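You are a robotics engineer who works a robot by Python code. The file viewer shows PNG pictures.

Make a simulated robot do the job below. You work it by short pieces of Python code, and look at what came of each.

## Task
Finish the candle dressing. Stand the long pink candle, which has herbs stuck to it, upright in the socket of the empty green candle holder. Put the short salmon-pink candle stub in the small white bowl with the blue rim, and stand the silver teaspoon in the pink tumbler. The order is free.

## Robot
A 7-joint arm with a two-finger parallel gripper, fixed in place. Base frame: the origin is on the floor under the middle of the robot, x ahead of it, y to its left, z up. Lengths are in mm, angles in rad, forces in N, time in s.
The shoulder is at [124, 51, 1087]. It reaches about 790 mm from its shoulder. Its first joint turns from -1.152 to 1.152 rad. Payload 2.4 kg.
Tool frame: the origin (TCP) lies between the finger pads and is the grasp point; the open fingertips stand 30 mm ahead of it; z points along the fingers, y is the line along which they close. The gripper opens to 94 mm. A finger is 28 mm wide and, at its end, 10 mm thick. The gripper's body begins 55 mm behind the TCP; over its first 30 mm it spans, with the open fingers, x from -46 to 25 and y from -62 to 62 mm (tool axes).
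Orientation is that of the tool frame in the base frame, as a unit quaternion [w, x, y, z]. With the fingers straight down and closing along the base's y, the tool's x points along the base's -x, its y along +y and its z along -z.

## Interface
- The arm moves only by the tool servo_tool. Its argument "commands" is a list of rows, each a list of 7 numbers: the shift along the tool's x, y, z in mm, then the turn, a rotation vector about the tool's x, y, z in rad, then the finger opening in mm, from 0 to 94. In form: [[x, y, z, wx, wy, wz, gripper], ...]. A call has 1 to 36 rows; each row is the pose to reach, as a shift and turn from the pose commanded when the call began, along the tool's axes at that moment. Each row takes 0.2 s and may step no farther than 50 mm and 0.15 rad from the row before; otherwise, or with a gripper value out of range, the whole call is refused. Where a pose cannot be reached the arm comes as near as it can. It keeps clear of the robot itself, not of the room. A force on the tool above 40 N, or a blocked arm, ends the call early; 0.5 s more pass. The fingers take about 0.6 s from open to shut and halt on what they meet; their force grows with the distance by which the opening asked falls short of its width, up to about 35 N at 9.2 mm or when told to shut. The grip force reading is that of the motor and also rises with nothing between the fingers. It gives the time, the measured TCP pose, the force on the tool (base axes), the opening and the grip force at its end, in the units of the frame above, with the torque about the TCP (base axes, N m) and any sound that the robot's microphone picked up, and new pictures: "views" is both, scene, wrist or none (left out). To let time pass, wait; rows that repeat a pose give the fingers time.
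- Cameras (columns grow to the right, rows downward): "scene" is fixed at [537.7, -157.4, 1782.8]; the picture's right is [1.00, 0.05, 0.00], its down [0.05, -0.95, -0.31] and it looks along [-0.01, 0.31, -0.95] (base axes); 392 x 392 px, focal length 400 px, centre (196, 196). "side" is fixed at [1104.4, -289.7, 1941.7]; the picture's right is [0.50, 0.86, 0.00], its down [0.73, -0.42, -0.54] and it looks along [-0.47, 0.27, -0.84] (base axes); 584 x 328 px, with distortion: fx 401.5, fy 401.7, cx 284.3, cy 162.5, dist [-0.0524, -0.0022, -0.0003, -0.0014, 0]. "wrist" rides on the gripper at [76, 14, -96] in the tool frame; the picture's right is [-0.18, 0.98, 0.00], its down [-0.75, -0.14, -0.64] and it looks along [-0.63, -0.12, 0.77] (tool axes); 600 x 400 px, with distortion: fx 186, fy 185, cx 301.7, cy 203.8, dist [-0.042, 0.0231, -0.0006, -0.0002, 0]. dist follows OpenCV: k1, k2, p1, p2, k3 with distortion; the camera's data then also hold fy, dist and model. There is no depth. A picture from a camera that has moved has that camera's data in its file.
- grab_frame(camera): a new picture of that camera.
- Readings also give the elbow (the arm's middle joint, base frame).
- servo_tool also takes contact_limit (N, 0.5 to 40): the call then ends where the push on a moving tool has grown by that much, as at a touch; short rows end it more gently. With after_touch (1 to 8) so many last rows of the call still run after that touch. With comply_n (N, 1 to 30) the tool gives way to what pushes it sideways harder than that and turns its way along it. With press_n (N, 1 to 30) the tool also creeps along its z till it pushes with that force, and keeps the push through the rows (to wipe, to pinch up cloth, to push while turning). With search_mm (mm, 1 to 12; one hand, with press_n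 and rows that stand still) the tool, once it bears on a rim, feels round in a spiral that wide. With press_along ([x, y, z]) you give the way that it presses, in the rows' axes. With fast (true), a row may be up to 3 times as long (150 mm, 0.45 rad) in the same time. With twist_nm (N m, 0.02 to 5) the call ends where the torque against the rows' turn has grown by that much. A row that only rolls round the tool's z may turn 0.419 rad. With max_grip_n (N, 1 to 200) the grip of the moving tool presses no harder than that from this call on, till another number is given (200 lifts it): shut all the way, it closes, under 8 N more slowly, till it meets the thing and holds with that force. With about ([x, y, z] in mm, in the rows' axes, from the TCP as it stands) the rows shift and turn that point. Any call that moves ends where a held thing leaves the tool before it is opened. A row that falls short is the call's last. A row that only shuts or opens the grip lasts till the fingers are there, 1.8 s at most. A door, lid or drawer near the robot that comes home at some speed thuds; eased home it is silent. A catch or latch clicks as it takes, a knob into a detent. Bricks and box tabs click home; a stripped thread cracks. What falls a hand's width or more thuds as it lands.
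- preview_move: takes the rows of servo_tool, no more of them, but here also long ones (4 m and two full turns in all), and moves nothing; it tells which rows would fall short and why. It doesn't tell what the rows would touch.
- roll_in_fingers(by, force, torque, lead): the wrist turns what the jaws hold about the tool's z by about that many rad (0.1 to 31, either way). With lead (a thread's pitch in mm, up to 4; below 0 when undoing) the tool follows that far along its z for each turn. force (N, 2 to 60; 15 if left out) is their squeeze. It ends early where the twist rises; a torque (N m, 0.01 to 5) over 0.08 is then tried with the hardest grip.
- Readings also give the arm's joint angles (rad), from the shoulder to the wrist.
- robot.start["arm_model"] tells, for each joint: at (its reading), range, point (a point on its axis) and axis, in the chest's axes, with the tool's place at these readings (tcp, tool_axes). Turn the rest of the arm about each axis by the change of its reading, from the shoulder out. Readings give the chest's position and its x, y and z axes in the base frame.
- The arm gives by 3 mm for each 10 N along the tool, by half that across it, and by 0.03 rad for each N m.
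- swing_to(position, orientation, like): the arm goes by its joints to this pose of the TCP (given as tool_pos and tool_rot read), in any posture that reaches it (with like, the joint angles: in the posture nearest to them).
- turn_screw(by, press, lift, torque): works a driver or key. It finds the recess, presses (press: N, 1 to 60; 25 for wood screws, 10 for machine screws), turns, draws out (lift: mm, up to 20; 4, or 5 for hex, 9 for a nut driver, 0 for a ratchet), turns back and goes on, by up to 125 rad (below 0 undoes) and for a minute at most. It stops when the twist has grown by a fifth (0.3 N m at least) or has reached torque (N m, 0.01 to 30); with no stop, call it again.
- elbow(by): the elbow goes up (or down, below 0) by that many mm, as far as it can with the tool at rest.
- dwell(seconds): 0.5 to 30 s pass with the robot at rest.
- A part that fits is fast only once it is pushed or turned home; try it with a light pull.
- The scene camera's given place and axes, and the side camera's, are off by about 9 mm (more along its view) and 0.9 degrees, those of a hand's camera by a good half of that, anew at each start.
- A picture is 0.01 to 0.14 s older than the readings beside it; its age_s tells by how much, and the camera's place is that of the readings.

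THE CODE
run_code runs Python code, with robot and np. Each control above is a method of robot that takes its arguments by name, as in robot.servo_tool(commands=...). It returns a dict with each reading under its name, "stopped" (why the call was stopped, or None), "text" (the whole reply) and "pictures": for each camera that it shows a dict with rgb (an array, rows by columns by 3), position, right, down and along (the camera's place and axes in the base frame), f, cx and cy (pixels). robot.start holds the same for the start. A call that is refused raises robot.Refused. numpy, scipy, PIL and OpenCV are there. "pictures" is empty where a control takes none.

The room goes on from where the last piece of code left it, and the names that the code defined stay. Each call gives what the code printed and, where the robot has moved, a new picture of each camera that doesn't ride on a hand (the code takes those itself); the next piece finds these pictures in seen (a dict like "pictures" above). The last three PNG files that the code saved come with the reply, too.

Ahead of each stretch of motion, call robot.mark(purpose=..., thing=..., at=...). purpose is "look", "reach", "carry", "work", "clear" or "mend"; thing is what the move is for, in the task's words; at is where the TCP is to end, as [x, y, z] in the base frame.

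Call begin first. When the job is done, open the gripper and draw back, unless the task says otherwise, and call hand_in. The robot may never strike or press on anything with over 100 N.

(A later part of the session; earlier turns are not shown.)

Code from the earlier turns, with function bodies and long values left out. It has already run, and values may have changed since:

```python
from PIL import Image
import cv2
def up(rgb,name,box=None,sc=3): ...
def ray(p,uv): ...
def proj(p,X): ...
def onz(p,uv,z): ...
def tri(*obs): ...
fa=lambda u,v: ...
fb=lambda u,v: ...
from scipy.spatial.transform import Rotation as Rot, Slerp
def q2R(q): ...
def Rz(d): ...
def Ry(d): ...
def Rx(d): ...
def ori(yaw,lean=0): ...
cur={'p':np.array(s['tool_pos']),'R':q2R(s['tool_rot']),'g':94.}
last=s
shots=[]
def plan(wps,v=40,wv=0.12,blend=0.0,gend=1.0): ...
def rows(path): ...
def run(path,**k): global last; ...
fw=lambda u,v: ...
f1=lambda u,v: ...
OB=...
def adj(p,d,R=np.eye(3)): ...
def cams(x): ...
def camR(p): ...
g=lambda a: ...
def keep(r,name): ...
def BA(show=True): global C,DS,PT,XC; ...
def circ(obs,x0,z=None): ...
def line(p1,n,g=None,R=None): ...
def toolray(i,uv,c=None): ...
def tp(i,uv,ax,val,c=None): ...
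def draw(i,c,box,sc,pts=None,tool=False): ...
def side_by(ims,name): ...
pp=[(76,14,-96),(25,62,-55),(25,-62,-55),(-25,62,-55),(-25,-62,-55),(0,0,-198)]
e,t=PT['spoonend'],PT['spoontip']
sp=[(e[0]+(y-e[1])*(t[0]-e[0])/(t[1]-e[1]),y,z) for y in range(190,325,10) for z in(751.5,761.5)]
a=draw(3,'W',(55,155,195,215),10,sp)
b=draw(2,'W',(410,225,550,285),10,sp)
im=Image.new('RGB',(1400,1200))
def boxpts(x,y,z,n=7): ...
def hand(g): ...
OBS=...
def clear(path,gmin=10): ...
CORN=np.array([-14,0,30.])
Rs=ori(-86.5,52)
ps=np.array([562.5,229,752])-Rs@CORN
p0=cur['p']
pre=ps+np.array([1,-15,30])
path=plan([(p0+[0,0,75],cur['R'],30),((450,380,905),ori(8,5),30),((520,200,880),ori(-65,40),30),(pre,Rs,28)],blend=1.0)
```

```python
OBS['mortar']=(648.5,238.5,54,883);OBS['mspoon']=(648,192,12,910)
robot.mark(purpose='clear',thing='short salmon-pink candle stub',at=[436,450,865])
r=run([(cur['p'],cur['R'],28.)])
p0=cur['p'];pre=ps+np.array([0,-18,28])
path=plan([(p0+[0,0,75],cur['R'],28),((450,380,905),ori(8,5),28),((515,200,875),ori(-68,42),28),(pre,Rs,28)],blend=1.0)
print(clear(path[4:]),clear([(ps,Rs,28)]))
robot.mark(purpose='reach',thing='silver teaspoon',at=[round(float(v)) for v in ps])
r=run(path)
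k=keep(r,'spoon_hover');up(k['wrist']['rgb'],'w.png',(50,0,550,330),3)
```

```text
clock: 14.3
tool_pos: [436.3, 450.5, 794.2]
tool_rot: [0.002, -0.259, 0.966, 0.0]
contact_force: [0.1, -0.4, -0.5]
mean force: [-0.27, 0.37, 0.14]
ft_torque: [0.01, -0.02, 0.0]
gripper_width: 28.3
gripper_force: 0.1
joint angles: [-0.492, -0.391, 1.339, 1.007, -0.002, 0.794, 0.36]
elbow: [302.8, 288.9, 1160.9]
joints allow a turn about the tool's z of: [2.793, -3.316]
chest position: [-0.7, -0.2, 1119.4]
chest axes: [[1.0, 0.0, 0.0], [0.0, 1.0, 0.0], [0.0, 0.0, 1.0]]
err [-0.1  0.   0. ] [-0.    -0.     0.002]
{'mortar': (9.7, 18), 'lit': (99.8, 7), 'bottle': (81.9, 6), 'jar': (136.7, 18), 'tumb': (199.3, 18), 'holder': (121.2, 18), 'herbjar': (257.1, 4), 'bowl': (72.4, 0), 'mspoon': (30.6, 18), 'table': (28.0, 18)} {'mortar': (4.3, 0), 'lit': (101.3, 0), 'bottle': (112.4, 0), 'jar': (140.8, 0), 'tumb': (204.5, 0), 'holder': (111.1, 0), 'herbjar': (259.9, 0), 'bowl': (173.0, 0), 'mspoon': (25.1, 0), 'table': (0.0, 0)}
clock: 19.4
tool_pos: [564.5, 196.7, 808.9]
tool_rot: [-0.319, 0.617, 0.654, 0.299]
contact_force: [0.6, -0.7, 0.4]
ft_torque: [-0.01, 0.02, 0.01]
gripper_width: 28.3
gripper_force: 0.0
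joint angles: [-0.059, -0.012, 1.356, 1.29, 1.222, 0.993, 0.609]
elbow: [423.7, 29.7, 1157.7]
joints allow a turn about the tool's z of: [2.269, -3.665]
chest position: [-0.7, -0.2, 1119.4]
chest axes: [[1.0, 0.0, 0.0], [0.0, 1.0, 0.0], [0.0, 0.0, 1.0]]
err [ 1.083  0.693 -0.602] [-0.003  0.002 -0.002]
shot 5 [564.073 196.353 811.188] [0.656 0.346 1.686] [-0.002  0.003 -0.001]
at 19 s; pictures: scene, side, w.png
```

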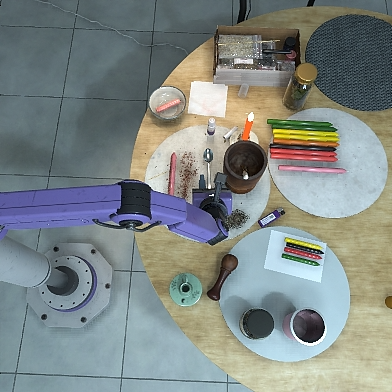

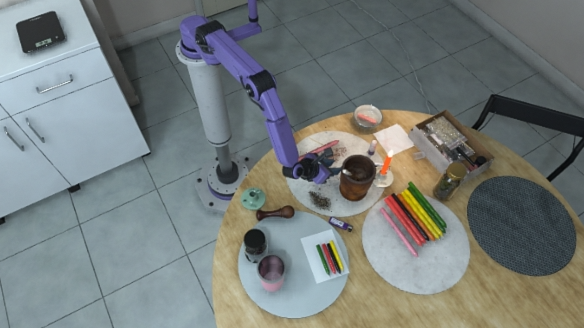

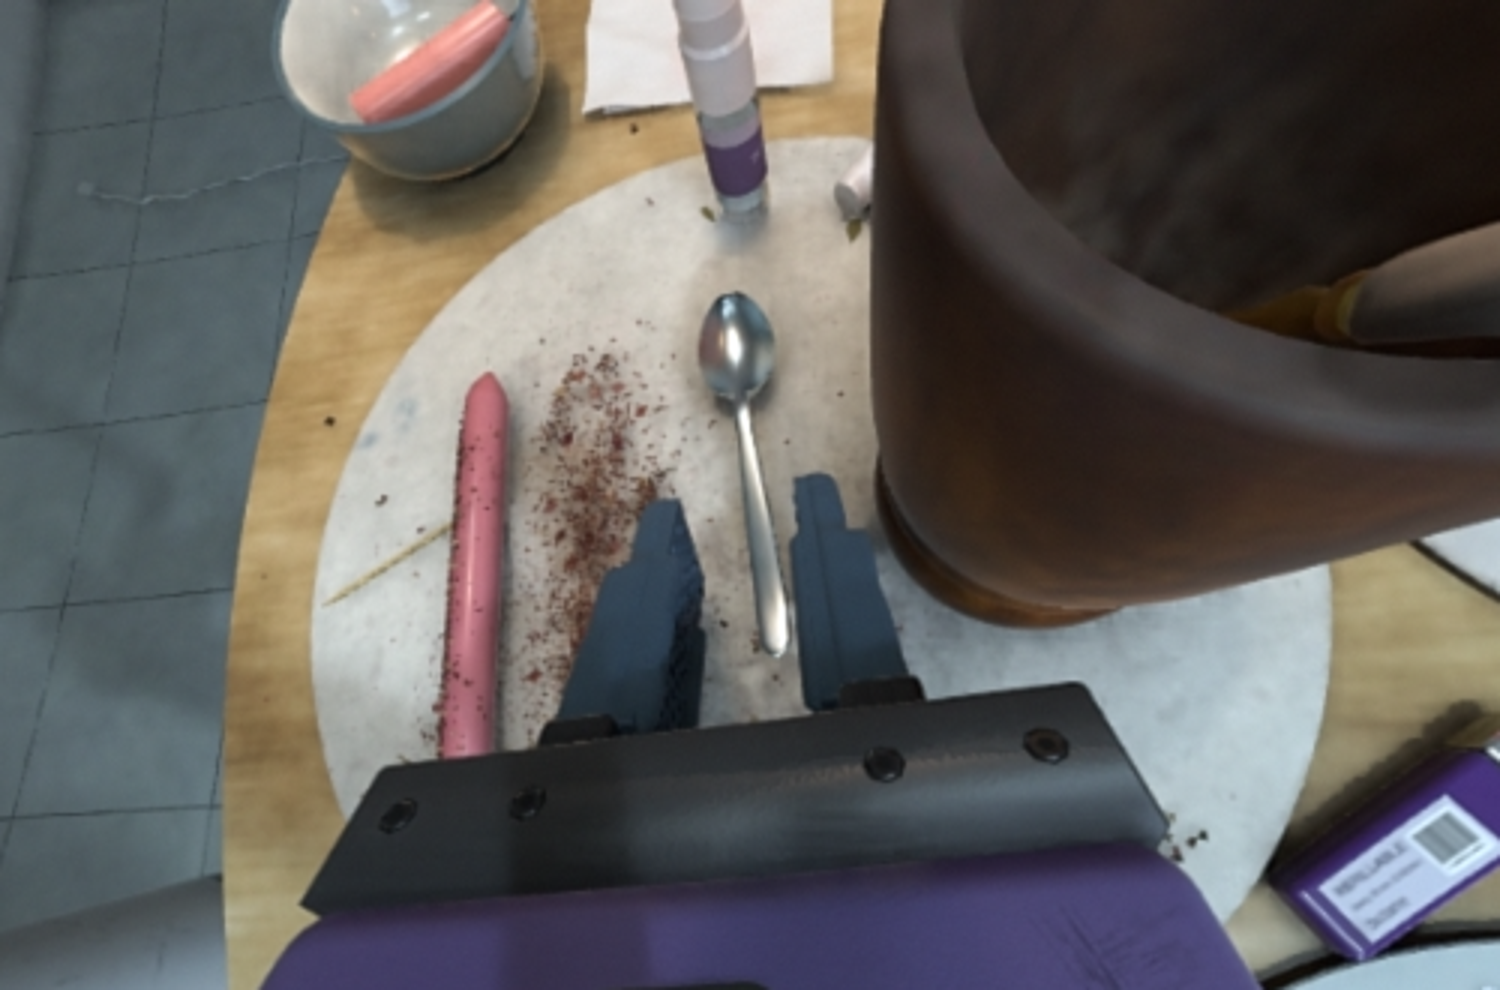

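```python
RD_=[((275.7,325,1078.7),[-0.001,0,1,0]),((519.8,27.4,870.8),[0,-0.251,0.968,0.001]),((526.15,25.4,781.3),[0.002,-0.258,0.966,0.0005]),((433.9,451.7,859.7),[0.001,-0.258,0.966,0]),((436.35,450.5,794.2),[0.002,-0.2585,0.966,0]),((564.5,196.7,808.9),[-0.319,0.617,0.654,0.299])]
offs=np.array([q2R(q).T@(k['wrist']['position']-p) for k,(p,q) in zip(shots,RD_)]);print(offs)
rr=Rot.from_matrix([q2R(q).T@camR(k['wrist']) for k,(p,q) in zip(shots,RD_)]);print((rr*rr.mean().inv()).as_rotvec())
MT=offs.mean(0);MR=rr.mean().as_matrix()
def setpose(k,p,q):
    k['raw']=k.get('raw',dict(k['wrist']));R=q2R(q);p=np.array(p,float)
    k['p']=p;k['R']=R;M=R@MR
    k['wrist']=dict(k['raw'],position=p+R@MT,right=M[:,0],down=M[:,1],along=M[:,2])
for n,u in {'crumbA':(330,421),'crumbD':(381,499),'crumbE':(634,128),'pick':(324,605),'tip':(490,372),'spoontip':(735,291),'spoonend':(778,658),'c8':(707,213),'nap1':(583,111),'nap3':(833,81),'neck':(740,401)}.items():OB[n][1][5]=f1(*u)
del OB['pick'][1]['S']
sh=['neck','spoontip','spoonend','tip','butt','sock','crumbA','nap3']
BA(sh)
for k,(p,q) in zip(shots,RD_):setpose(k,p,q)
BA(sh)
```

```text
[[ 75.792  14.3   -96.149]
 [ 76.835  13.982 -95.512]
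 [ 76.903  14.117 -96.919]
 [ 76.739  13.626 -96.156]
 [ 77.09   13.391 -97.213]
 [ 77.27   13.875 -97.907]]
[[ 0.001 -0.001  0.   ]
 [ 0.     0.    -0.   ]
 [-0.001  0.004  0.001]
 [-0.001 -0.004 -0.001]
 [-0.     0.    -0.   ]
 [ 0.001  0.     0.   ]]
cost 60.989640117812144 
 [-1.444 -3.546  9.645 -0.001 -0.008 -0.005] [-2.314  0.037 -3.877  0.002 -0.002  0.007] [ 2.23   2.389 -1.938 -0.005 -0.004  0.   ] 
table [748.289   3.684] [0.618 0.435 0.77  0.002 0.002 0.002 1.08  0.747]
neck [561.6 277.2 762.4] {4: 0.3, 3: 0.7, 2: 2.0, 1: 0.3, 'S': 0.8, 5: 3.0}
spoontip [556.3 322.5 762.8] {'S': 0.2, 0: 0.1, 1: 2.1, 3: 0.6, 4: 0.4, 5: 2.5}
spoonend [565.  189.9 753.8] {'S': 0.4, 'D': 0.5, 0: 1.5, 1: 0.1, 2: 0.5, 3: 0.5, 5: 0.6}
tip [461.7 306.9 759.1] {'S': 0.2, 'D': 0.5, 0: 0.8, 3: 0.4, 4: 1.7, 5: 0.3}
butt [460.2 115.9 758.9] {'S': 0.3, 'D': 0.3, 1: 0.2, 2: 0.0}
sock [512.9 -69.7 783.4] {'S': 0.2, 'D': 0.2, 0: 0.1, 1: 0.2, 2: 0.1}
crumbA [380.8 304.4 748.4] {'S': 0.4, 'D': 0.4, 0: 0.5, 3: 0.1, 5: 0.1}
nap3 [603.1 430.  748.5] {'S': 0.4, 0: 0.1, 5: 0.1}
cost 56.332238202194766 
 [-1.247 -3.19   9.847 -0.001 -0.009 -0.004] [-1.717  0.367 -2.97   0.003 -0.003  0.008] [ 1.526  2.868 -1.693 -0.004 -0.004 -0.   ] 
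table [747.527   3.754] [0.591 0.432 0.782 0.002 0.002 0.002 1.044 0.757]
neck [562.3 277.7 761.9] {4: 0.2, 3: 0.8, 2: 1.7, 1: 0.3, 'S': 0.8, 5: 3.2}
spoontip [557.  323.1 762.1] {'S': 0.2, 0: 0.2, 1: 2.0, 3: 0.5, 4: 0.5, 5: 2.2}
spoonend [565.6 190.5 753.6] {'S': 0.5, 'D': 0.5, 0: 1.5, 1: 0.1, 2: 0.6, 3: 0.5, 5: 0.5}
tip [462.3 307.4 758.4] {'S': 0.2, 'D': 0.5, 0: 0.8, 3: 0.6, 4: 1.7, 5: 0.2}
butt [460.9 116.4 758.2] {'S': 0.3, 'D': 0.3, 1: 0.2, 2: 0.1}
sock [514.  -69.6 783. ] {'S': 0.2, 'D': 0.2, 0: 0.2, 1: 0.2, 2: 0.1}
crumbA [381.2 304.7 747.7] {'S': 0.4, 'D': 0.4, 0: 0.6, 3: 0.0, 5: 0.3}
nap3 [603.3 430.6 747.7] {'S': 0.5, 0: 0.1, 5: 0.1}
at 19 s; pictures: none, as the robot has not moved
```

```python
for u,z in[((778,658),754),((774,615),754),((763,550),756),((752,480),760),((741,405),764),((736,345),763),((735,291),763)]:print(onz(C[5],f1(*u),z))
print('rim',circ([(5,f1(*u)) for u in[(912,100),(950,215),(1040,320),(1170,395),(1350,440),(1490,440)]]+[('S',fa(*u)) for u in[(418,400),(503,321),(589,402),(503,483)]]+[('D',fb(*u)) for u in[(567,310),(633,258),(704,320),(640,374)]],[648,237,875,50]))
for u in[(883,10),(872,250),(880,440),(1300,568),(1490,520)]:
    o,v=ray(C[5],f1(*u));d=np.array([649,238.5])-o[:2];t=d@v[:2]/(v[:2]@v[:2]);X=o+t*v;print(u,X,np.linalg.norm(X[:2]-[649,238.5]))
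for u in[(486,420),(480,520),(474,620),(468,745)]:print('candle',onz(C[5],f1(*u),759.5))
```

```text
[565.565 189.948 754.   ]
[565.15  204.132 754.   ]
[563.071 225.981 756.   ]
[561.276 249.457 760.   ]
[559.537 275.283 764.   ]
[558.801 299.539 763.   ]
[559.499 321.782 763.   ]
rim (array([648.9, 239.3, 880.9,  53.4]), array([-1.3,  0.2,  1.2,  1. ,  0. , -1.2, -0.9,  0.6,  0. ,  1.4, -0.4,
        0.3,  0.1, -1. ]))
(883, 10) [594.804 246.566 882.392] 54.79315378502522
(872, 250) [595.554 246.929 849.51 ] 54.106959652678555
(880, 440) [602.086 249.457 777.239] 48.17637240748542
(1300, 568) [661.971 189.368 830.44 ] 50.815175305173874
(1490, 520) [661.462 187.814 856.773] 52.195685124708305
candle [462.477 286.488 759.5  ]
candle [462.247 246.64  759.5  ]
candle [461.847 209.919 759.5  ]
candle [461.659 167.564 759.5  ]
at 19 s; pictures: none, as the robot has not moved
```

```python
def keep(r,name):
    pics={c:robot.grab_frame(camera=c)['pictures'][c] for c in('scene','side','wrist')}
    k={'name':name,'g':r['gripper_width'],**pics};setpose(k,r['tool_pos'],r['tool_rot']);shots.append(k)
    i=len(shots)-1;C[i]=cams(XC)[i];print('shot',i,k['raw']['position']-k['wrist']['position']);return k
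Rs=ori(-86,52.5);ps=np.array([562.7,229,751.5])-Rs@CORN
robot.mark(purpose='reach',thing='silver teaspoon',at=[round(float(v)) for v in ps])
path=line(ps+[0,0,6],6,g=26,R=Rs)+[(ps+[0,0,d],Rs,26) for d in(4,2.5,1.5,.5,-.5,-1.5,-2.5,-3.5)]
r=run(path,contact_limit=2.5)
k=keep(r,'spoon_grasp');print(k['p']+k['R']@CORN);up(k['wrist']['rgb'],'w.png',(150,40,450,260),5)
```

```text
clock: 22.2
tool_pos: [565.1, 215.3, 782.5]
tool_rot: [-0.324, 0.613, 0.655, 0.3]
contact_force: [-0.1, 1.1, 0.7]
ft_torque: [-0.01, 0.01, -0.01]
gripper_width: 25.4
gripper_force: 0.1
joint angles: [-0.082, -0.023, 1.456, 1.185, 1.243, 0.991, 0.614]
elbow: [424.6, 42.0, 1128.5]
joints allow a turn about the tool's z of: [2.269, -3.665]
chest position: [-0.7, -0.2, 1119.4]
chest axes: [[1.0, 0.0, 0.0], [0.0, 1.0, 0.0], [0.0, 0.0, 1.0]]
stopped in row 12: the force on the tool changed by as much as was asked; the commanded pose now lies on the row's line, as far along as the tool got
err [1.334 1.541 5.13 ] [-0.002  0.004 -0.002]
shot 6 [ 0.515 -2.397  0.975]
[563.936 230.489 753.107]
at 22 s; pictures: scene, side, w.png
```

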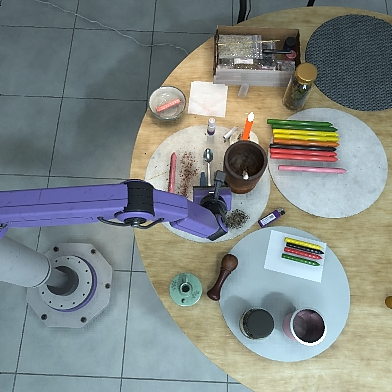

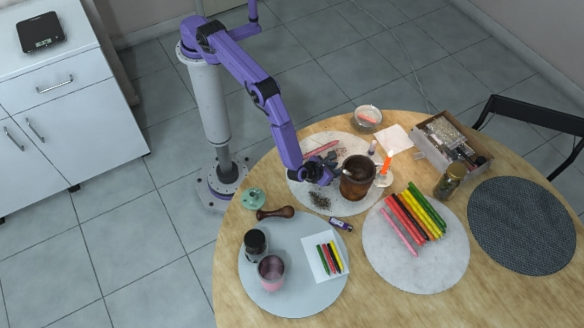

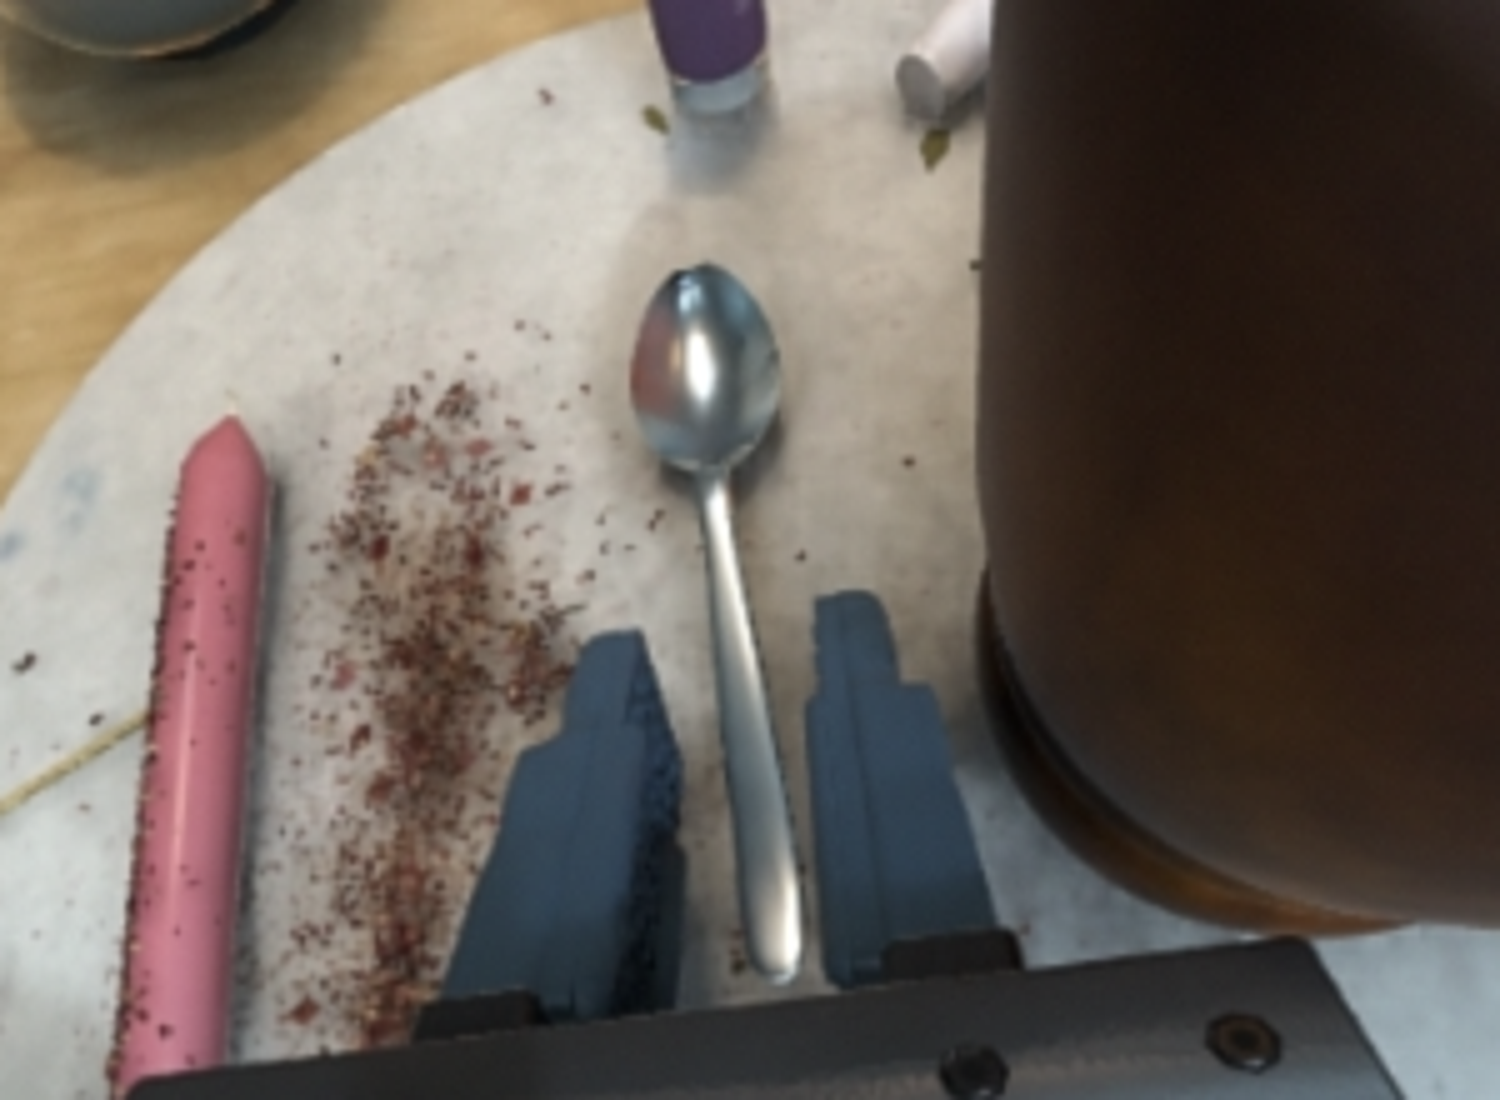

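```python
r=run([(cur['p'],cur['R'],0.)],max_grip_n=25)
k=keep(r,'spoon_closed');a=draw(len(shots)-1,'W',(230,70,370,250),5)
if 3<r['gripper_width']<13:
    robot.mark(purpose='carry',thing='silver teaspoon to the pink tumbler',at=[777,-147,880])
    r=run(plan([(cur['p']+[-2,-10,25],cur['R'],0),(cur['p']+[-4,-45,75],cur['R'],0)],v=22,blend=.6))
    k=keep(r,'spoon_lift');side_by([a,draw(len(shots)-1,'W',(230,70,370,250),5)],'w.png')
else:a.save('w.png')
```

```text
clock: 23.4
tool_pos: [563.9, 213.4, 783.2]
tool_rot: [-0.323, 0.613, 0.655, 0.301]
contact_force: [0.4, -0.2, -0.1]
mean force: [-0.14, -0.09, 0.14]
ft_torque: [-0.03, 0.0, 0.01]
gripper_width: 6.3
gripper_force: 29.0
joint angles: [-0.082, -0.023, 1.454, 1.19, 1.246, 0.99, 0.609]
elbow: [424.4, 41.9, 1126.8]
joints allow a turn about the tool's z of: [2.269, -3.665]
chest position: [-0.7, -0.2, 1119.4]
chest axes: [[1.0, 0.0, 0.0], [0.0, 1.0, 0.0], [0.0, 0.0, 1.0]]
err [-1.2 -1.9  0.7] [ 0.    -0.003 -0.001]
shot 7 [ 0.555 -0.067 -0.163]
clock: 25.2
tool_pos: [559.2, 168.1, 858.1]
tool_rot: [-0.323, 0.613, 0.655, 0.301]
contact_force: [-0.2, 1.0, -0.4]
ft_torque: [0.01, 0.01, -0.01]
gripper_width: 6.3
gripper_force: 29.3
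joint angles: [-0.024, 0.007, 1.206, 1.421, 1.169, 1.033, 0.613]
elbow: [416.6, 7.8, 1198.9]
joints allow a turn about the tool's z of: [2.269, -3.665]
chest position: [-0.7, -0.2, 1119.4]
chest axes: [[1.0, 0.0, 0.0], [0.0, 1.0, 0.0], [0.0, 0.0, 1.0]]
err [-1.9 -2.2  0.6] [ 0.    -0.003 -0.001]
shot 8 [ 1.355  0.533 -2.963]
at 25 s; pictures: scene, side, w.png
```

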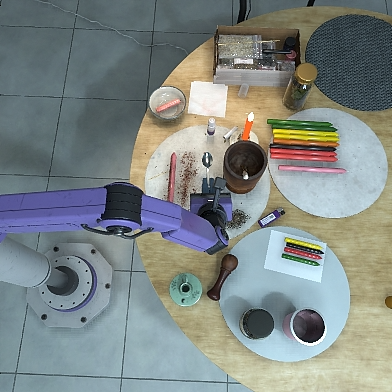

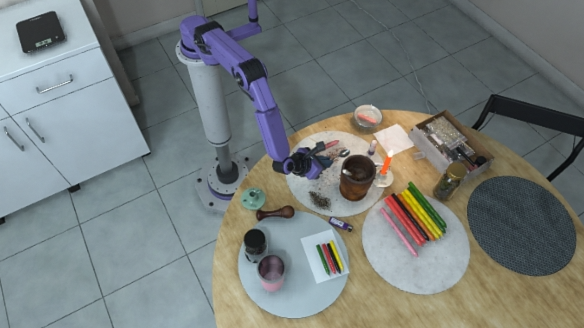

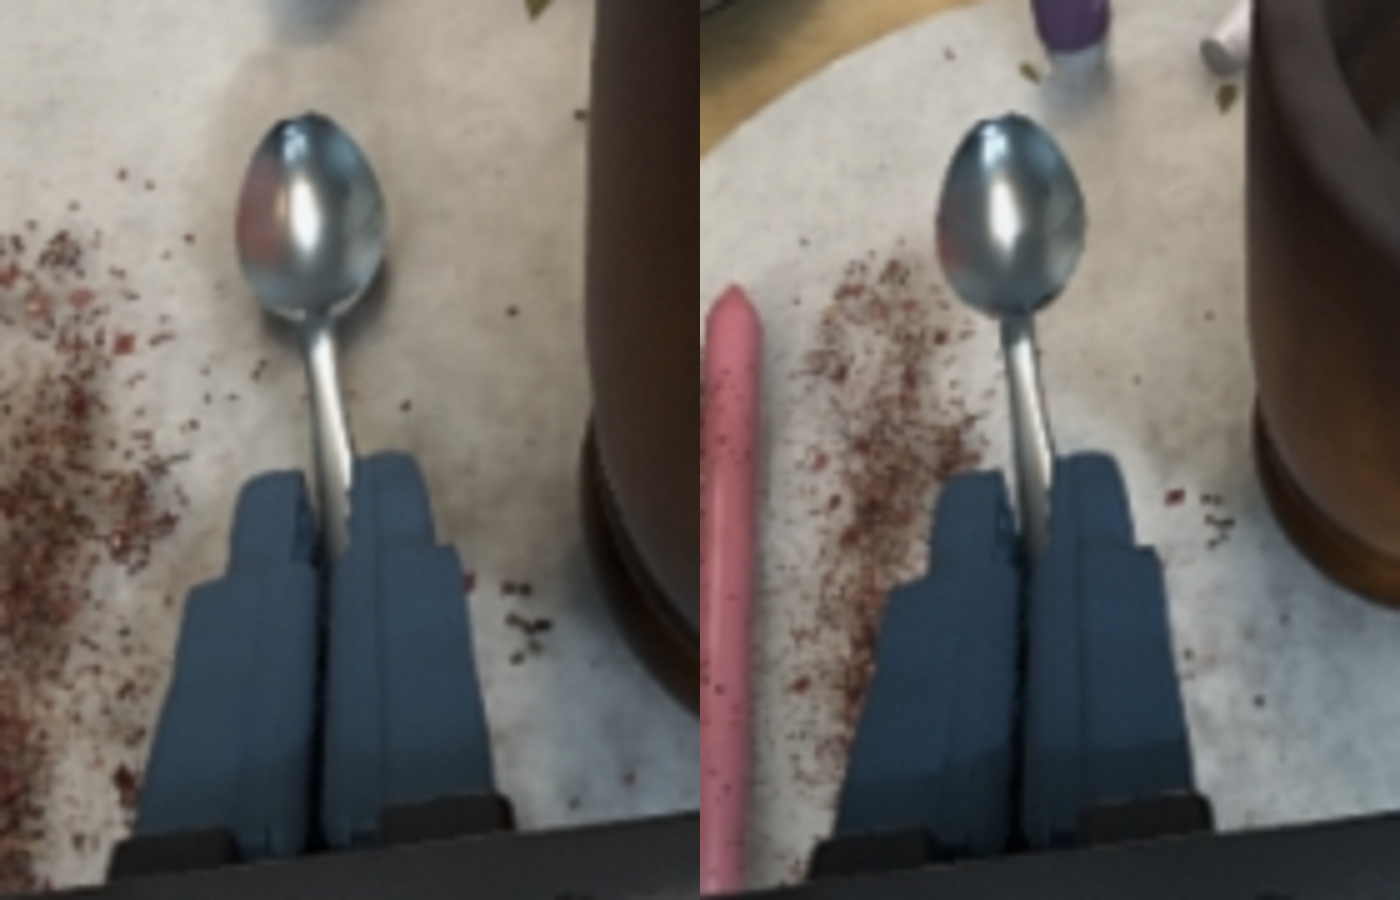

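```python
cur['p']=cur['p']+[-1.33,-1.54,.4];cur['R']=Rs
def run(path,**k):
    global last
    r=robot.servo_tool(commands=rows(path),**k);last=r
    if r['stopped']:
        m=np.array(r['tool_pos']);P=[(cur['p'],cur['R'],0)]+list(path);best=(1e9,)
        for a,b in zip(P,P[1:]):
            d=b[0]-a[0];t=np.clip((m-a[0])@d/max(d@d,1e-9),0,1);q=a[0]+t*d
            if np.linalg.norm(q-m)<best[0]:best=(np.linalg.norm(q-m),q,b[1],b[2])
        cur.update(p=best[1],R=best[2],g=best[3])
    else: cur.update(p=path[-1][0],R=path[-1][1],g=path[-1][2])
    print('\n'.join(l for l in r['text'].split('\n') if not l.startswith(('chest','elbow'))));print('err',np.array(r['tool_pos'])-cur['p'],Rot.from_matrix(q2R(r['tool_rot'])@cur['R'].T).as_rotvec());return r
k=shots[7];SP=(np.linspace([565.5,190,754],[558,322,763],12)-k['p'])@k['R'];print(SP[[0,-1]])
hand0=hand;HELD=SP
def hand(g): return np.r_[hand0(g),HELD]
Rq=ori(-11,-34);pq=np.array([800,-151,990])-Rq@CORN
path=plan([((580,70,960),ori(-70,35),0),((700,-90,1035),ori(-28,-15),0),(pq,Rq,0)],blend=1.5)
print(len(path),pq,clear(path),SP[[0,-1]]@Rq.T+pq)
print(robot.preview_move(commands=rows(path+[(pq+[4,0,-130],Rq,0)]))['text'])
```

```text
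[[-37.445   0.078  -0.772]
 [ 50.338   1.424  98.493]]
19 [ 772.139 -145.584 1007.042] {'mortar': (32.9, 0), 'lit': (107.9, 0), 'bottle': (92.0, 0), 'jar': (51.6, 15), 'tumb': (20.2, 18), 'holder': (135.6, 0), 'herbjar': (269.1, 0), 'bowl': (168.7, 0), 'mspoon': (54.8, 0), 'table': (83.7, 0)} [[ 802.204 -151.349 1028.622]
 [ 785.51  -146.733  897.239]]
every row is in reach
at 25 s; pictures: scene, side
```

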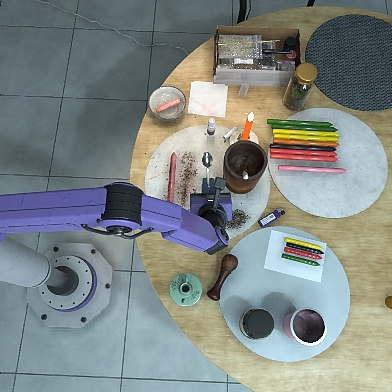

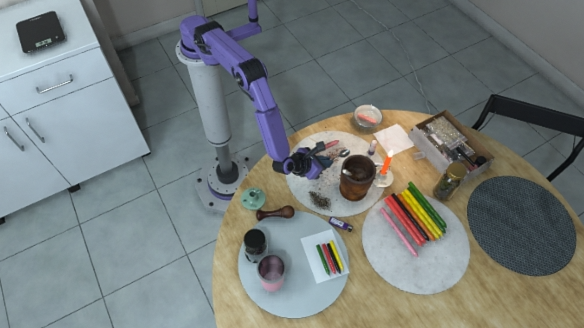

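```python
robot.mark(purpose='carry',thing='silver teaspoon to the pink tumbler',at=[777,-147,880])
r=run(path)
k=keep(r,'tumb_hover');i=len(shots)-1
a=np.linspace(0,2*np.pi,24);ring=lambda x,y,z,rr:np.c_[x+rr*np.cos(a),y+rr*np.sin(a),z+0*a]
draw(i,'W',(130,0,470,260),4,ring(788,-148.7,876,40)).save('w.png')
side_by([draw(i,'S',(240,270,380,392),5),draw(i,'D',(220,190,330,310),6)],'a.png')
```

```text
clock: 29.5
tool_pos: [772.8, -145.5, 1008.1]
tool_rot: [0.29, 0.091, 0.952, -0.029]
contact_force: [0.3, 0.1, 0.3]
ft_torque: [-0.02, -0.01, 0.01]
gripper_width: 6.3
gripper_force: 29.2
joint angles: [0.236, -0.063, 1.141, 0.696, -0.016, 0.71, 0.024]
joints allow a turn about the tool's z of: [3.142, -3.142]
err [0.661 0.084 1.058] [-0.002  0.002  0.001]
shot 9 [ 0.317 -0.287 -1.267]
at 29 s; pictures: scene, side, w.png, a.png
```

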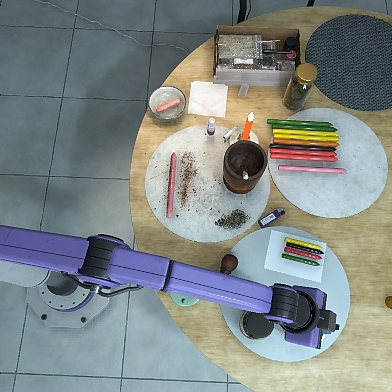

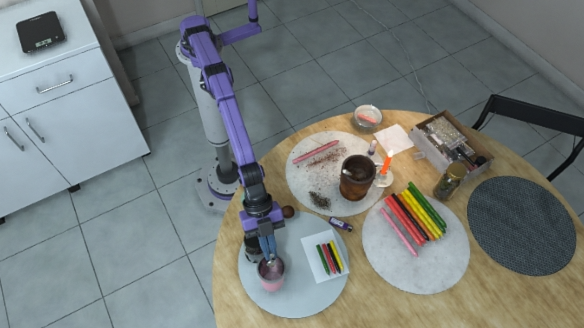

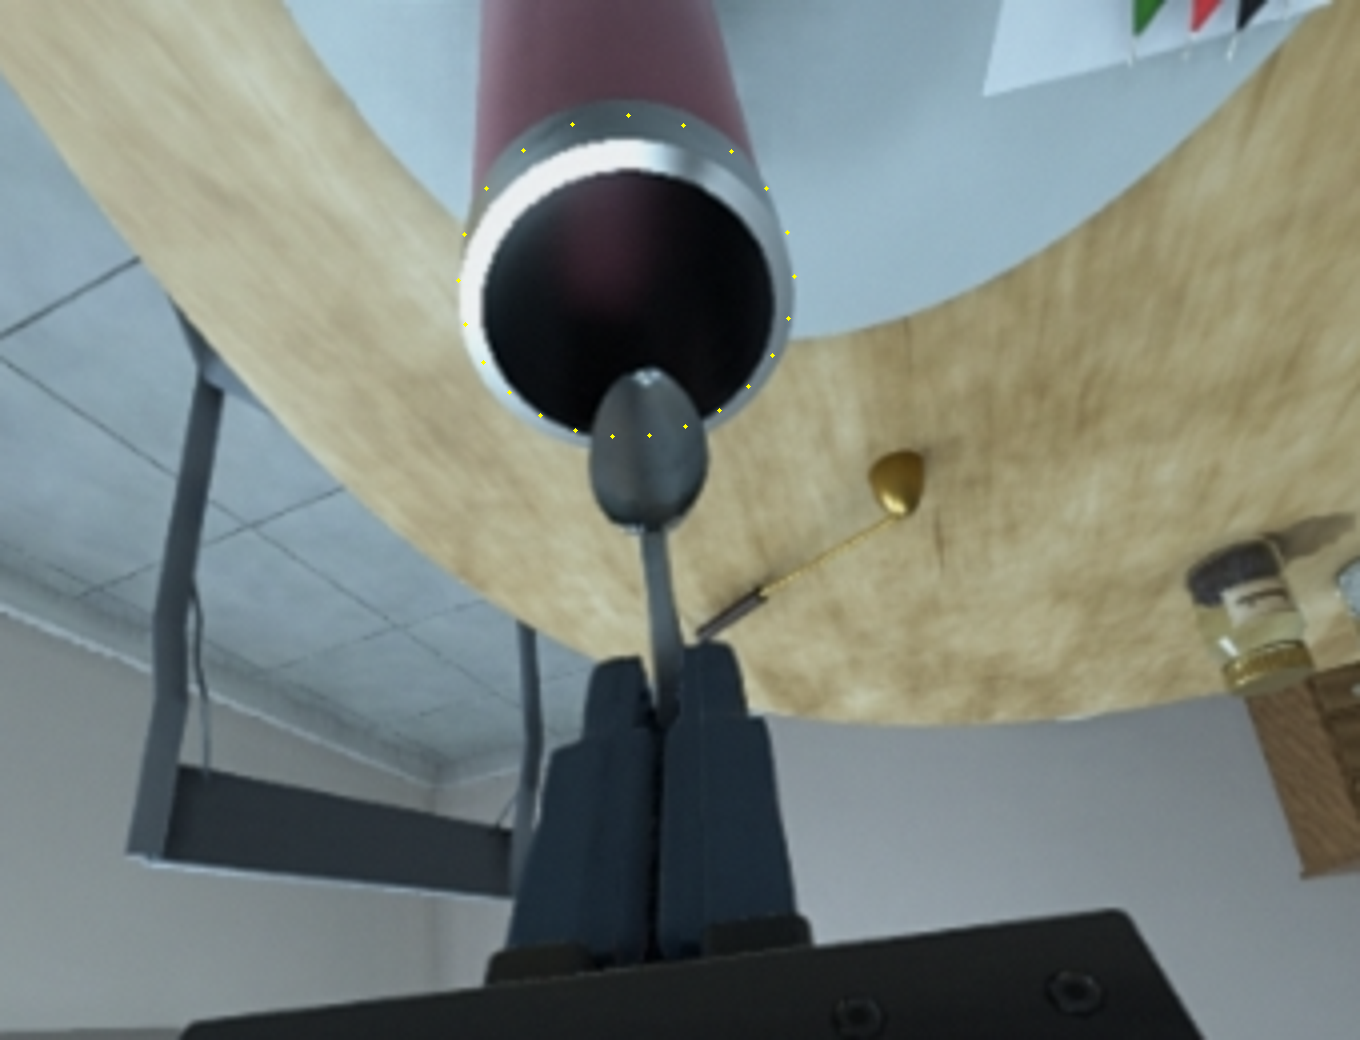

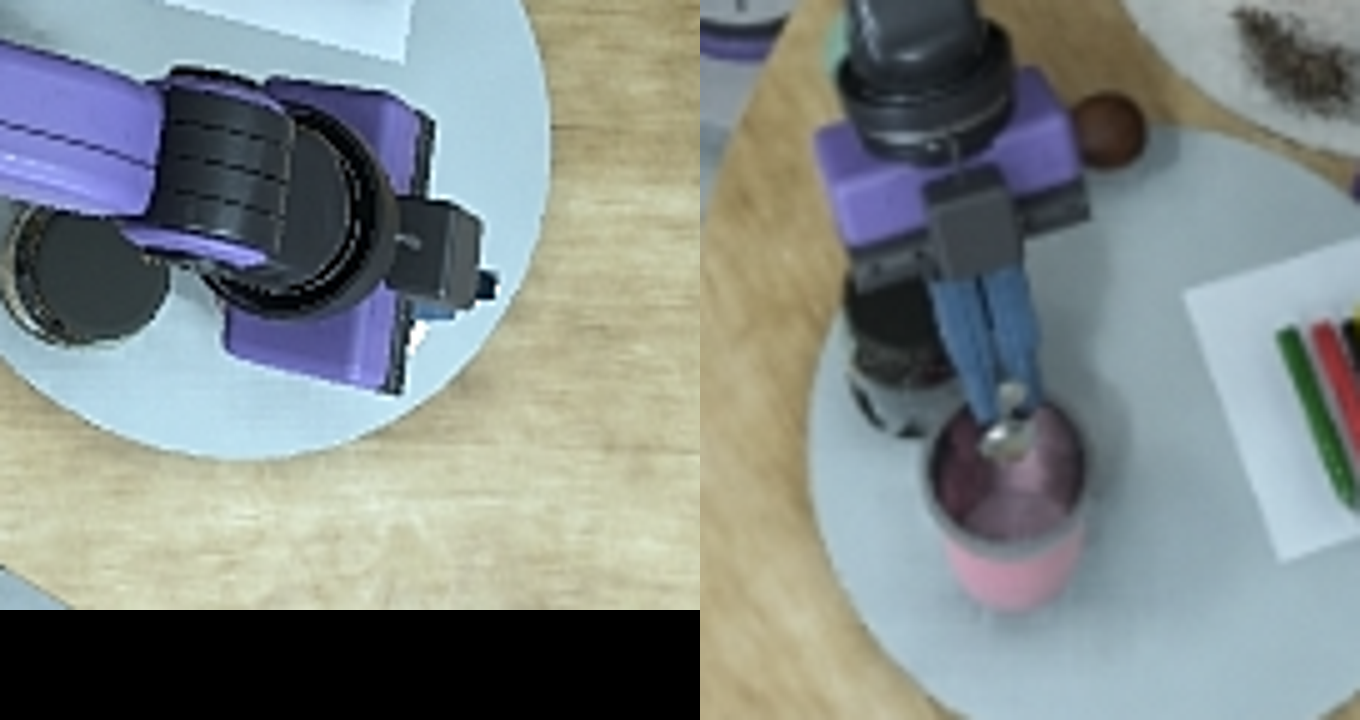

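```python
f9=lambda u,v:(130+u/4-.5,v/4-.5)
OB['paper3'][1][9]=f9(983,97)
BA(['paper3','sock'])
x,res=circ([(9,f9(*u)) for u in[(483,300),(510,225),(570,180),(630,170),(700,187),(755,240),(775,305),(755,375),(715,415),(560,423),(505,375)]]+[('S',fa(*u)) for u in[(692,1064),(755,1001),(819,1068),(757,1131)]]+[('D',fb(*u)) for u in[(233,712),(285,661),(337,712),(285,762)]],[789,-148,875,35]);print(x,res)
x2,res=circ([(9,f9(*u)) for u in[(460,295),(490,205),(555,153),(630,139),(710,160),(770,215),(795,300),(772,385),(720,428),(560,440),(490,385)]]+[('S',fa(*u)) for u in[(680,1065),(752,993),(830,1068),(757,1143)]],[789,-148,875,35]);print(x2,res)
def rimclear(p,R,g,x):
    h=g/2;F=np.r_[boxpts((-14,14),(-h-10,h+10),(5,30),12),boxpts((-15,15),(-h-15,h+15),(-55,5),25)]@R.T+p
    d=np.hypot(F[:,0]-x[0],F[:,1]-x[1]);dr=np.maximum(x[3]-d,d-x[3]-6);dz=np.maximum(F[:,2]-x[2],0)
    return np.hypot(np.maximum(dr,0),dz).min()
dv=Rz(-11)@[1,0,0]
for u in(18,22,25):
    for d in(10,15,20,25):
        p=np.array([x[0],x[1],x[2]-d])+dv*u-Rq@CORN;print(u,d,p.round(1),round(rimclear(p,Rq,16,x),1),(SP[-1]@Rq.T+p).round(1))
side_by([draw(0,'S',(275,295,340,360),10,np.r_[ring(x[0],x[1],765,28),ring(*x)]),draw(0,'D',(250,248,295,298),14,np.r_[ring(x[0],x[1],765,28),ring(*x)])],'a.png')
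for lq in(28,30,32):
    R=ori(-11,-lq);p=np.array([x[0],x[1],x[2]-20])+dv*21-R@CORN
    print(lq,round(rimclear(p,R,16,x),1),(SP[[0,-1]]@R.T+p).round(1),robot.preview_move(commands=rows([(p,R,0)]))['text'])
```

```text
cost 58.9387909369942 
 [-1.261 -3.876 12.966 -0.002 -0.009 -0.005] [-0.007 -1.685 -1.08   0.003 -0.002  0.007] [ 1.649  2.768 -2.181 -0.005 -0.003  0.   ] 
table [747.757   3.814] [0.589 0.443 0.75  0.002 0.002 0.002 1.038 0.758]
paper3 [860.8 -37.6 752. ] {'S': 0.4, 'D': 0.5, 9: 0.3}
sock [514.  -70.4 782.9] {'S': 0.1, 'D': 0.2, 0: 0.2, 1: 0.2, 2: 0.1}
[ 789.1 -148.3  880.1   34.9] [ 0.5  0.8  0.6  0.1 -0.  -0.4 -0.   0.5  0.6 -0.2 -0.  -0.6 -0.6  0.1
 -1.5  0.4 -0.1 -0.1  0.2]
[ 789.2 -148.5  880.1   40.2] [ 0.1  0.5  0.5  0.2 -0.1 -0.4 -0.4  1.3  0.2 -0.3 -0.5  0.7 -1.6  0.8
 -1. ]
18 10 [ 778.9 -146.3  887.1] 1.7 [ 792.3 -147.5  777.3]
18 15 [ 778.9 -146.3  882.1] 0.0 [ 792.3 -147.5  772.3]
18 20 [ 778.9 -146.3  877.1] 0.0 [ 792.3 -147.5  767.3]
18 25 [ 778.9 -146.3  872.1] 0.0 [ 792.3 -147.5  762.3]
22 10 [ 782.8 -147.1  887.1] 4.3 [ 796.2 -148.2  777.3]
22 15 [ 782.8 -147.1  882.1] 2.4 [ 796.2 -148.2  772.3]
22 20 [ 782.8 -147.1  877.1] 0.3 [ 796.2 -148.2  767.3]
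22 25 [ 782.8 -147.1  872.1] 0.0 [ 796.2 -148.2  762.3]
25 10 [ 785.8 -147.7  887.1] 4.1 [ 799.2 -148.8  777.3]
25 15 [ 785.8 -147.7  882.1] 4.0 [ 799.2 -148.8  772.3]
25 20 [ 785.8 -147.7  877.1] 1.9 [ 799.2 -148.8  767.3]
25 25 [ 785.8 -147.7  872.1] 0.2 [ 799.2 -148.8  762.3]
28 2.7 [[ 815.9 -153.4  898.3]
 [ 785.8 -146.2  769.4]] would fall short: row 1 (row 1: the arm can't take that pose from this posture; short by 37.0 mm and 0.035 rad; no clear posture reaches the last pose from here; it does with the tool turned by [0.122, -0.209, 0.087] rad about the base axes)
30 1.6 [[ 814.6 -153.2  898.5]
 [ 788.9 -146.8  768.6]] would fall short: row 1 (row 1: the arm can't take that pose from this posture; short by 21.0 mm and 0.017 rad; no clear posture reaches the last pose from here; it does with the tool turned by [0.122, -0.209, 0.087] rad about the base axes)
32 0.7 [[ 813.2 -152.9  898.6]
 [ 792.1 -147.4  767.9]] every row is in reach
at 29 s; pictures: scene, side, a.png
```

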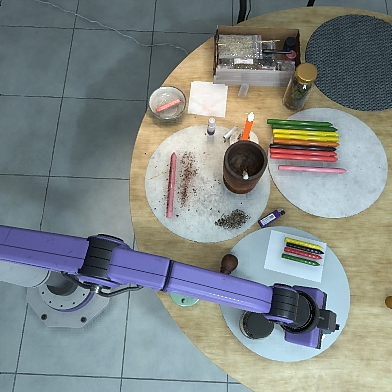

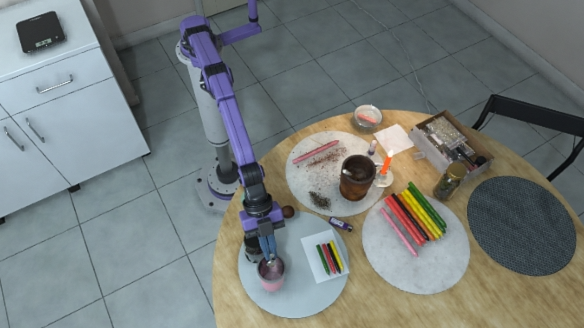

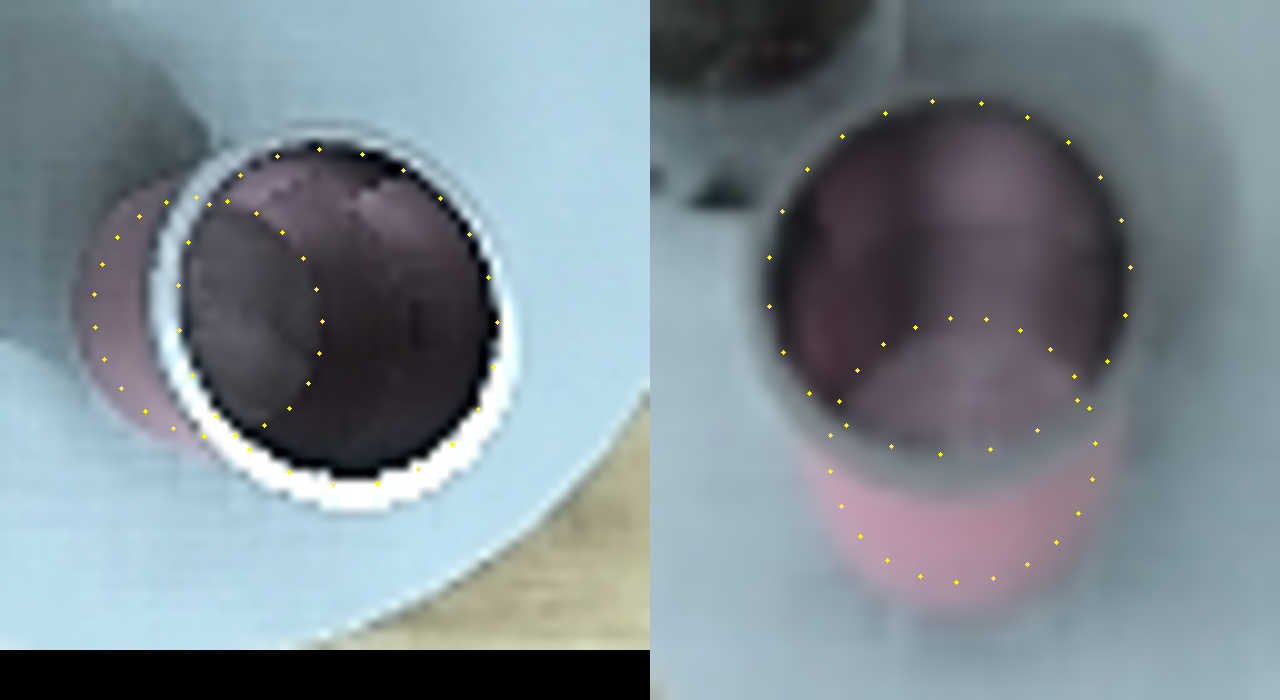

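```python
TB=x;Rq=ori(-11,-33.3);pe=np.array([x[0],x[1],x[2]-16])+dv*23.5-Rq@CORN
print(pe,rimclear(pe,Rq,15,x),SP[[0,-1]]@Rq.T+pe,clear([(pe,Rq,15)])['jar'])
path=plan([(pe+[0,0,22],Rq,0)],v=25)
t=robot.preview_move(commands=rows(path+[(pe,Rq,0)]))['text'];print(t)
if t.startswith('every'):
    robot.mark(purpose='carry',thing='silver teaspoon into the pink tumbler',at=[round(float(v)) for v in pe])
    r=run(path);r=run(line(pe,6),contact_limit=2.5)
    k=keep(r,'tumb_down');i=len(shots)-1
    draw(i,'W',(130,0,470,260),4,ring(*TB)).save('w.png')
```

```text
[ 784.514 -147.409  881.488] 3.3044477070959863 [[ 814.835 -153.223  902.691]
 [ 796.567 -148.301  771.53 ]] (37.0, 0)
every row is in reach
clock: 31.3
tool_pos: [785.6, -147.6, 904.7]
tool_rot: [0.286, 0.091, 0.953, -0.029]
contact_force: [-0.2, -0.1, 0.1]
ft_torque: [0.0, -0.01, 0.02]
gripper_width: 6.3
gripper_force: 29.0
joint angles: [0.208, -0.031, 1.468, 0.403, -0.016, 0.688, 0.021]
joints allow a turn about the tool's z of: [2.967, -2.967]
err [ 1.086 -0.191  1.212] [-0.004 -0.002  0.001]
clock: 32.8
tool_pos: [785.5, -147.5, 883.0]
tool_rot: [0.286, 0.091, 0.953, -0.029]
contact_force: [0.9, 0.9, -0.6]
ft_torque: [0.01, 0.03, 0.02]
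gripper_width: 6.3
gripper_force: 29.2
joint angles: [0.204, -0.024, 1.532, 0.349, -0.014, 0.677, 0.021]
joints allow a turn about the tool's z of: [2.967, -2.967]
err [ 0.986 -0.091  1.512] [-0.004 -0.002  0.001]
shot 10 [1.405 0.438 0.18 ]
at 33 s; pictures: scene, side, w.png
```

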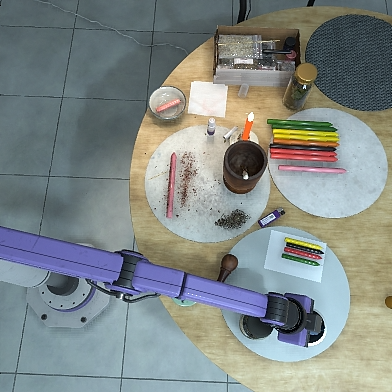

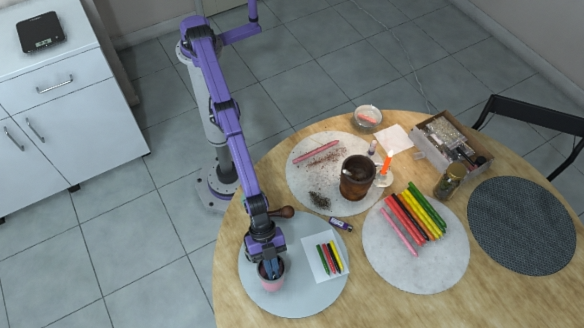

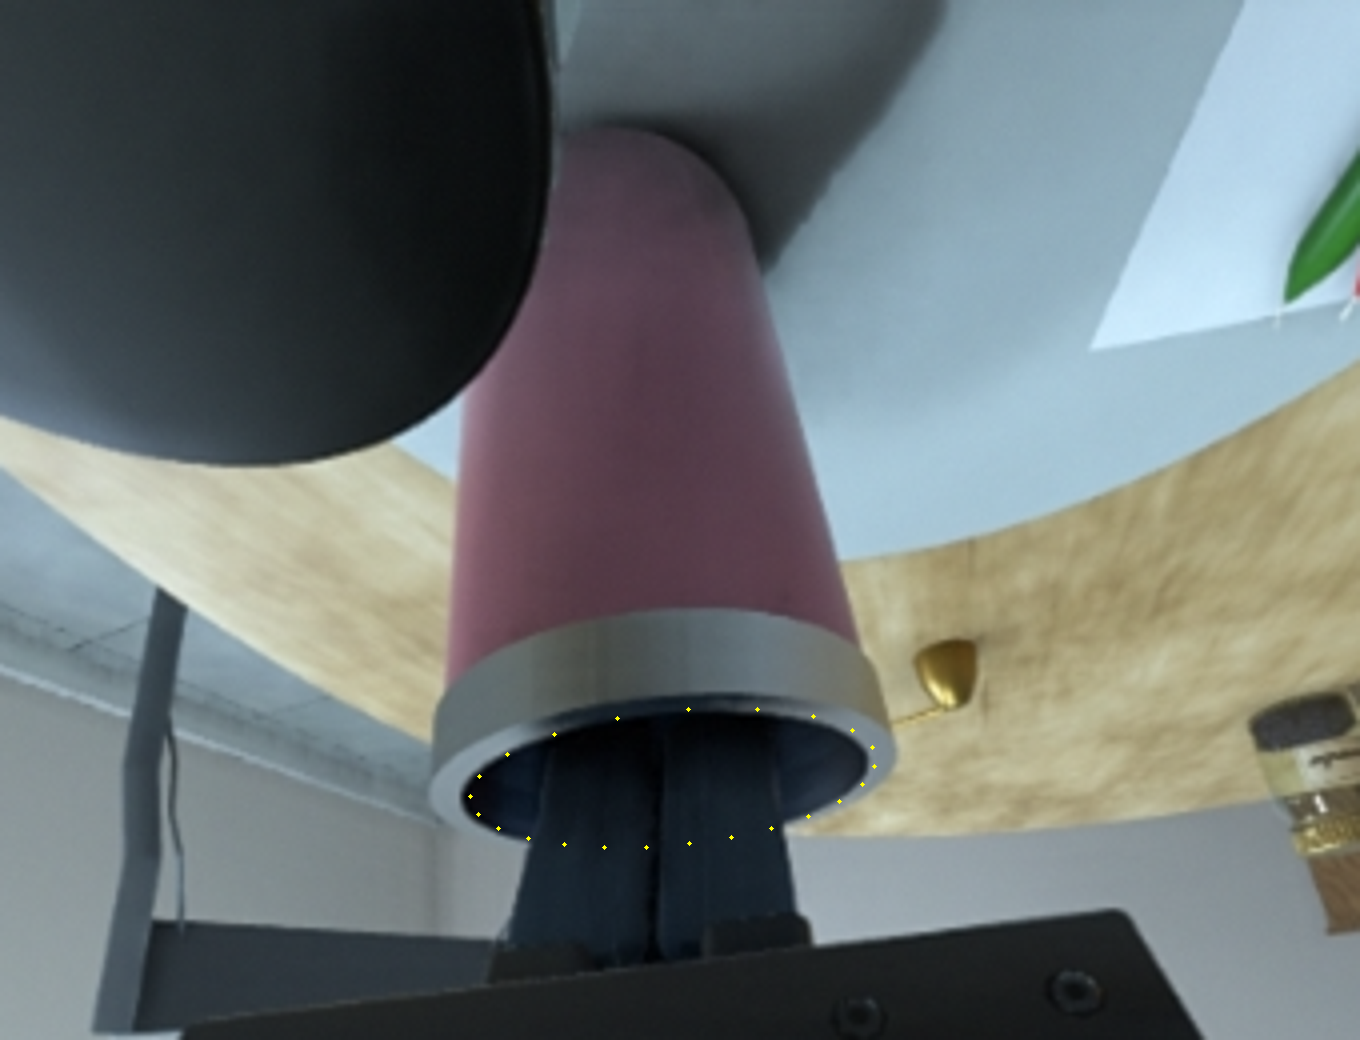

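```python
so=[(2,f1(*u)) for u in[(192,395),(205,373),(235,368),(275,385),(310,418),(324,452),(312,477),(280,479),(240,461),(205,428)]]+[(1,f1(*u)) for u in[(418,325),(438,302),(470,315),(487,347),(467,372),(433,357)]]
SK,res=circ(so,[514,-70,783,10]);print(SK,res)
side_by([draw(2,'W',(100,105,180,175),9,ring(*SK)),draw(1,'W',(178,87,228,137),12,ring(*SK))],'a.png')
f6=lambda u,v:(150+u/5-.5,40+v/5-.5)
for l,rr_ in[((177,500),(268,500)),((150,750),(250,750)),((122,1020),(230,1020))]:
    (o,v1),(o,v2)=ray(C[6],f6(*l)),ray(C[6],f6(*rr_));a1,a2=np.arctan2(v1[0],-v1[2]),np.arctan2(v2[0],-v2[2]);am=(a1+a2)/2;L=(o[2]-760.5)/np.cos(am);print('x',o[0]+L*np.sin(am),'dia',2*L*np.sin((a2-a1)/2))
HELD=np.zeros((0,3))
Rc=ori(89.6,40);pc=np.array([461.8,205,753.5])-Rc@CORN
p0=cur['p']
path=plan([(p0+[-28,5,75],cur['R'],16),((640,-70,1010),ori(15,-20),34),((470,130,960),ori(70,20),38),(pc+[0,5,75],Rc,38),(pc+[0,0,35],Rc,38)],blend=1.0)
print(len(path),pc,clear(path[3:]),[round(rimclear(p,R,g,TB),1) for p,R,g in path[:4]])
Rp=ori(89.6,-50);pp_=np.array([514,-62,850])-Rp@CORN
print(robot.preview_move(commands=rows(path+[(pc,Rc,38),(pc+[0,0,100],Rc,0),(np.array([490,50,950]),ori(89.6,-10),0),(pp_+[0,0,50],Rp,0),(pp_,Rp,0)]))['text'])
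```

```text
[514.  -69.7 784.   10. ] [ 0.   0.   0.3 -0.1 -0.3 -0.1  0.2  0.1 -0.2 -0.1  0.1  0.1 -0.2  0.2
  0.2 -0.1]
x 462.7290845433402 dia 15.194665122633168
x 462.56025150853816 dia 15.716056343996401
x 462.03873074941 dia 15.92478116321302
24 [461.86  213.559 785.48 ] {'mortar': (85.2, 18), 'lit': (131.2, 20), 'bottle': (96.7, 20), 'jar': (70.7, 0), 'tumb': (56.9, 0), 'holder': (175.9, 10), 'herbjar': (279.4, 20), 'bowl': (113.7, 20), 'mspoon': (124.0, 16), 'table': (36.5, 20)} [np.float64(8.6), np.float64(13.8), np.float64(31.3), np.float64(54.2)]
every row is in reach
at 33 s; pictures: scene, side, a.png
```

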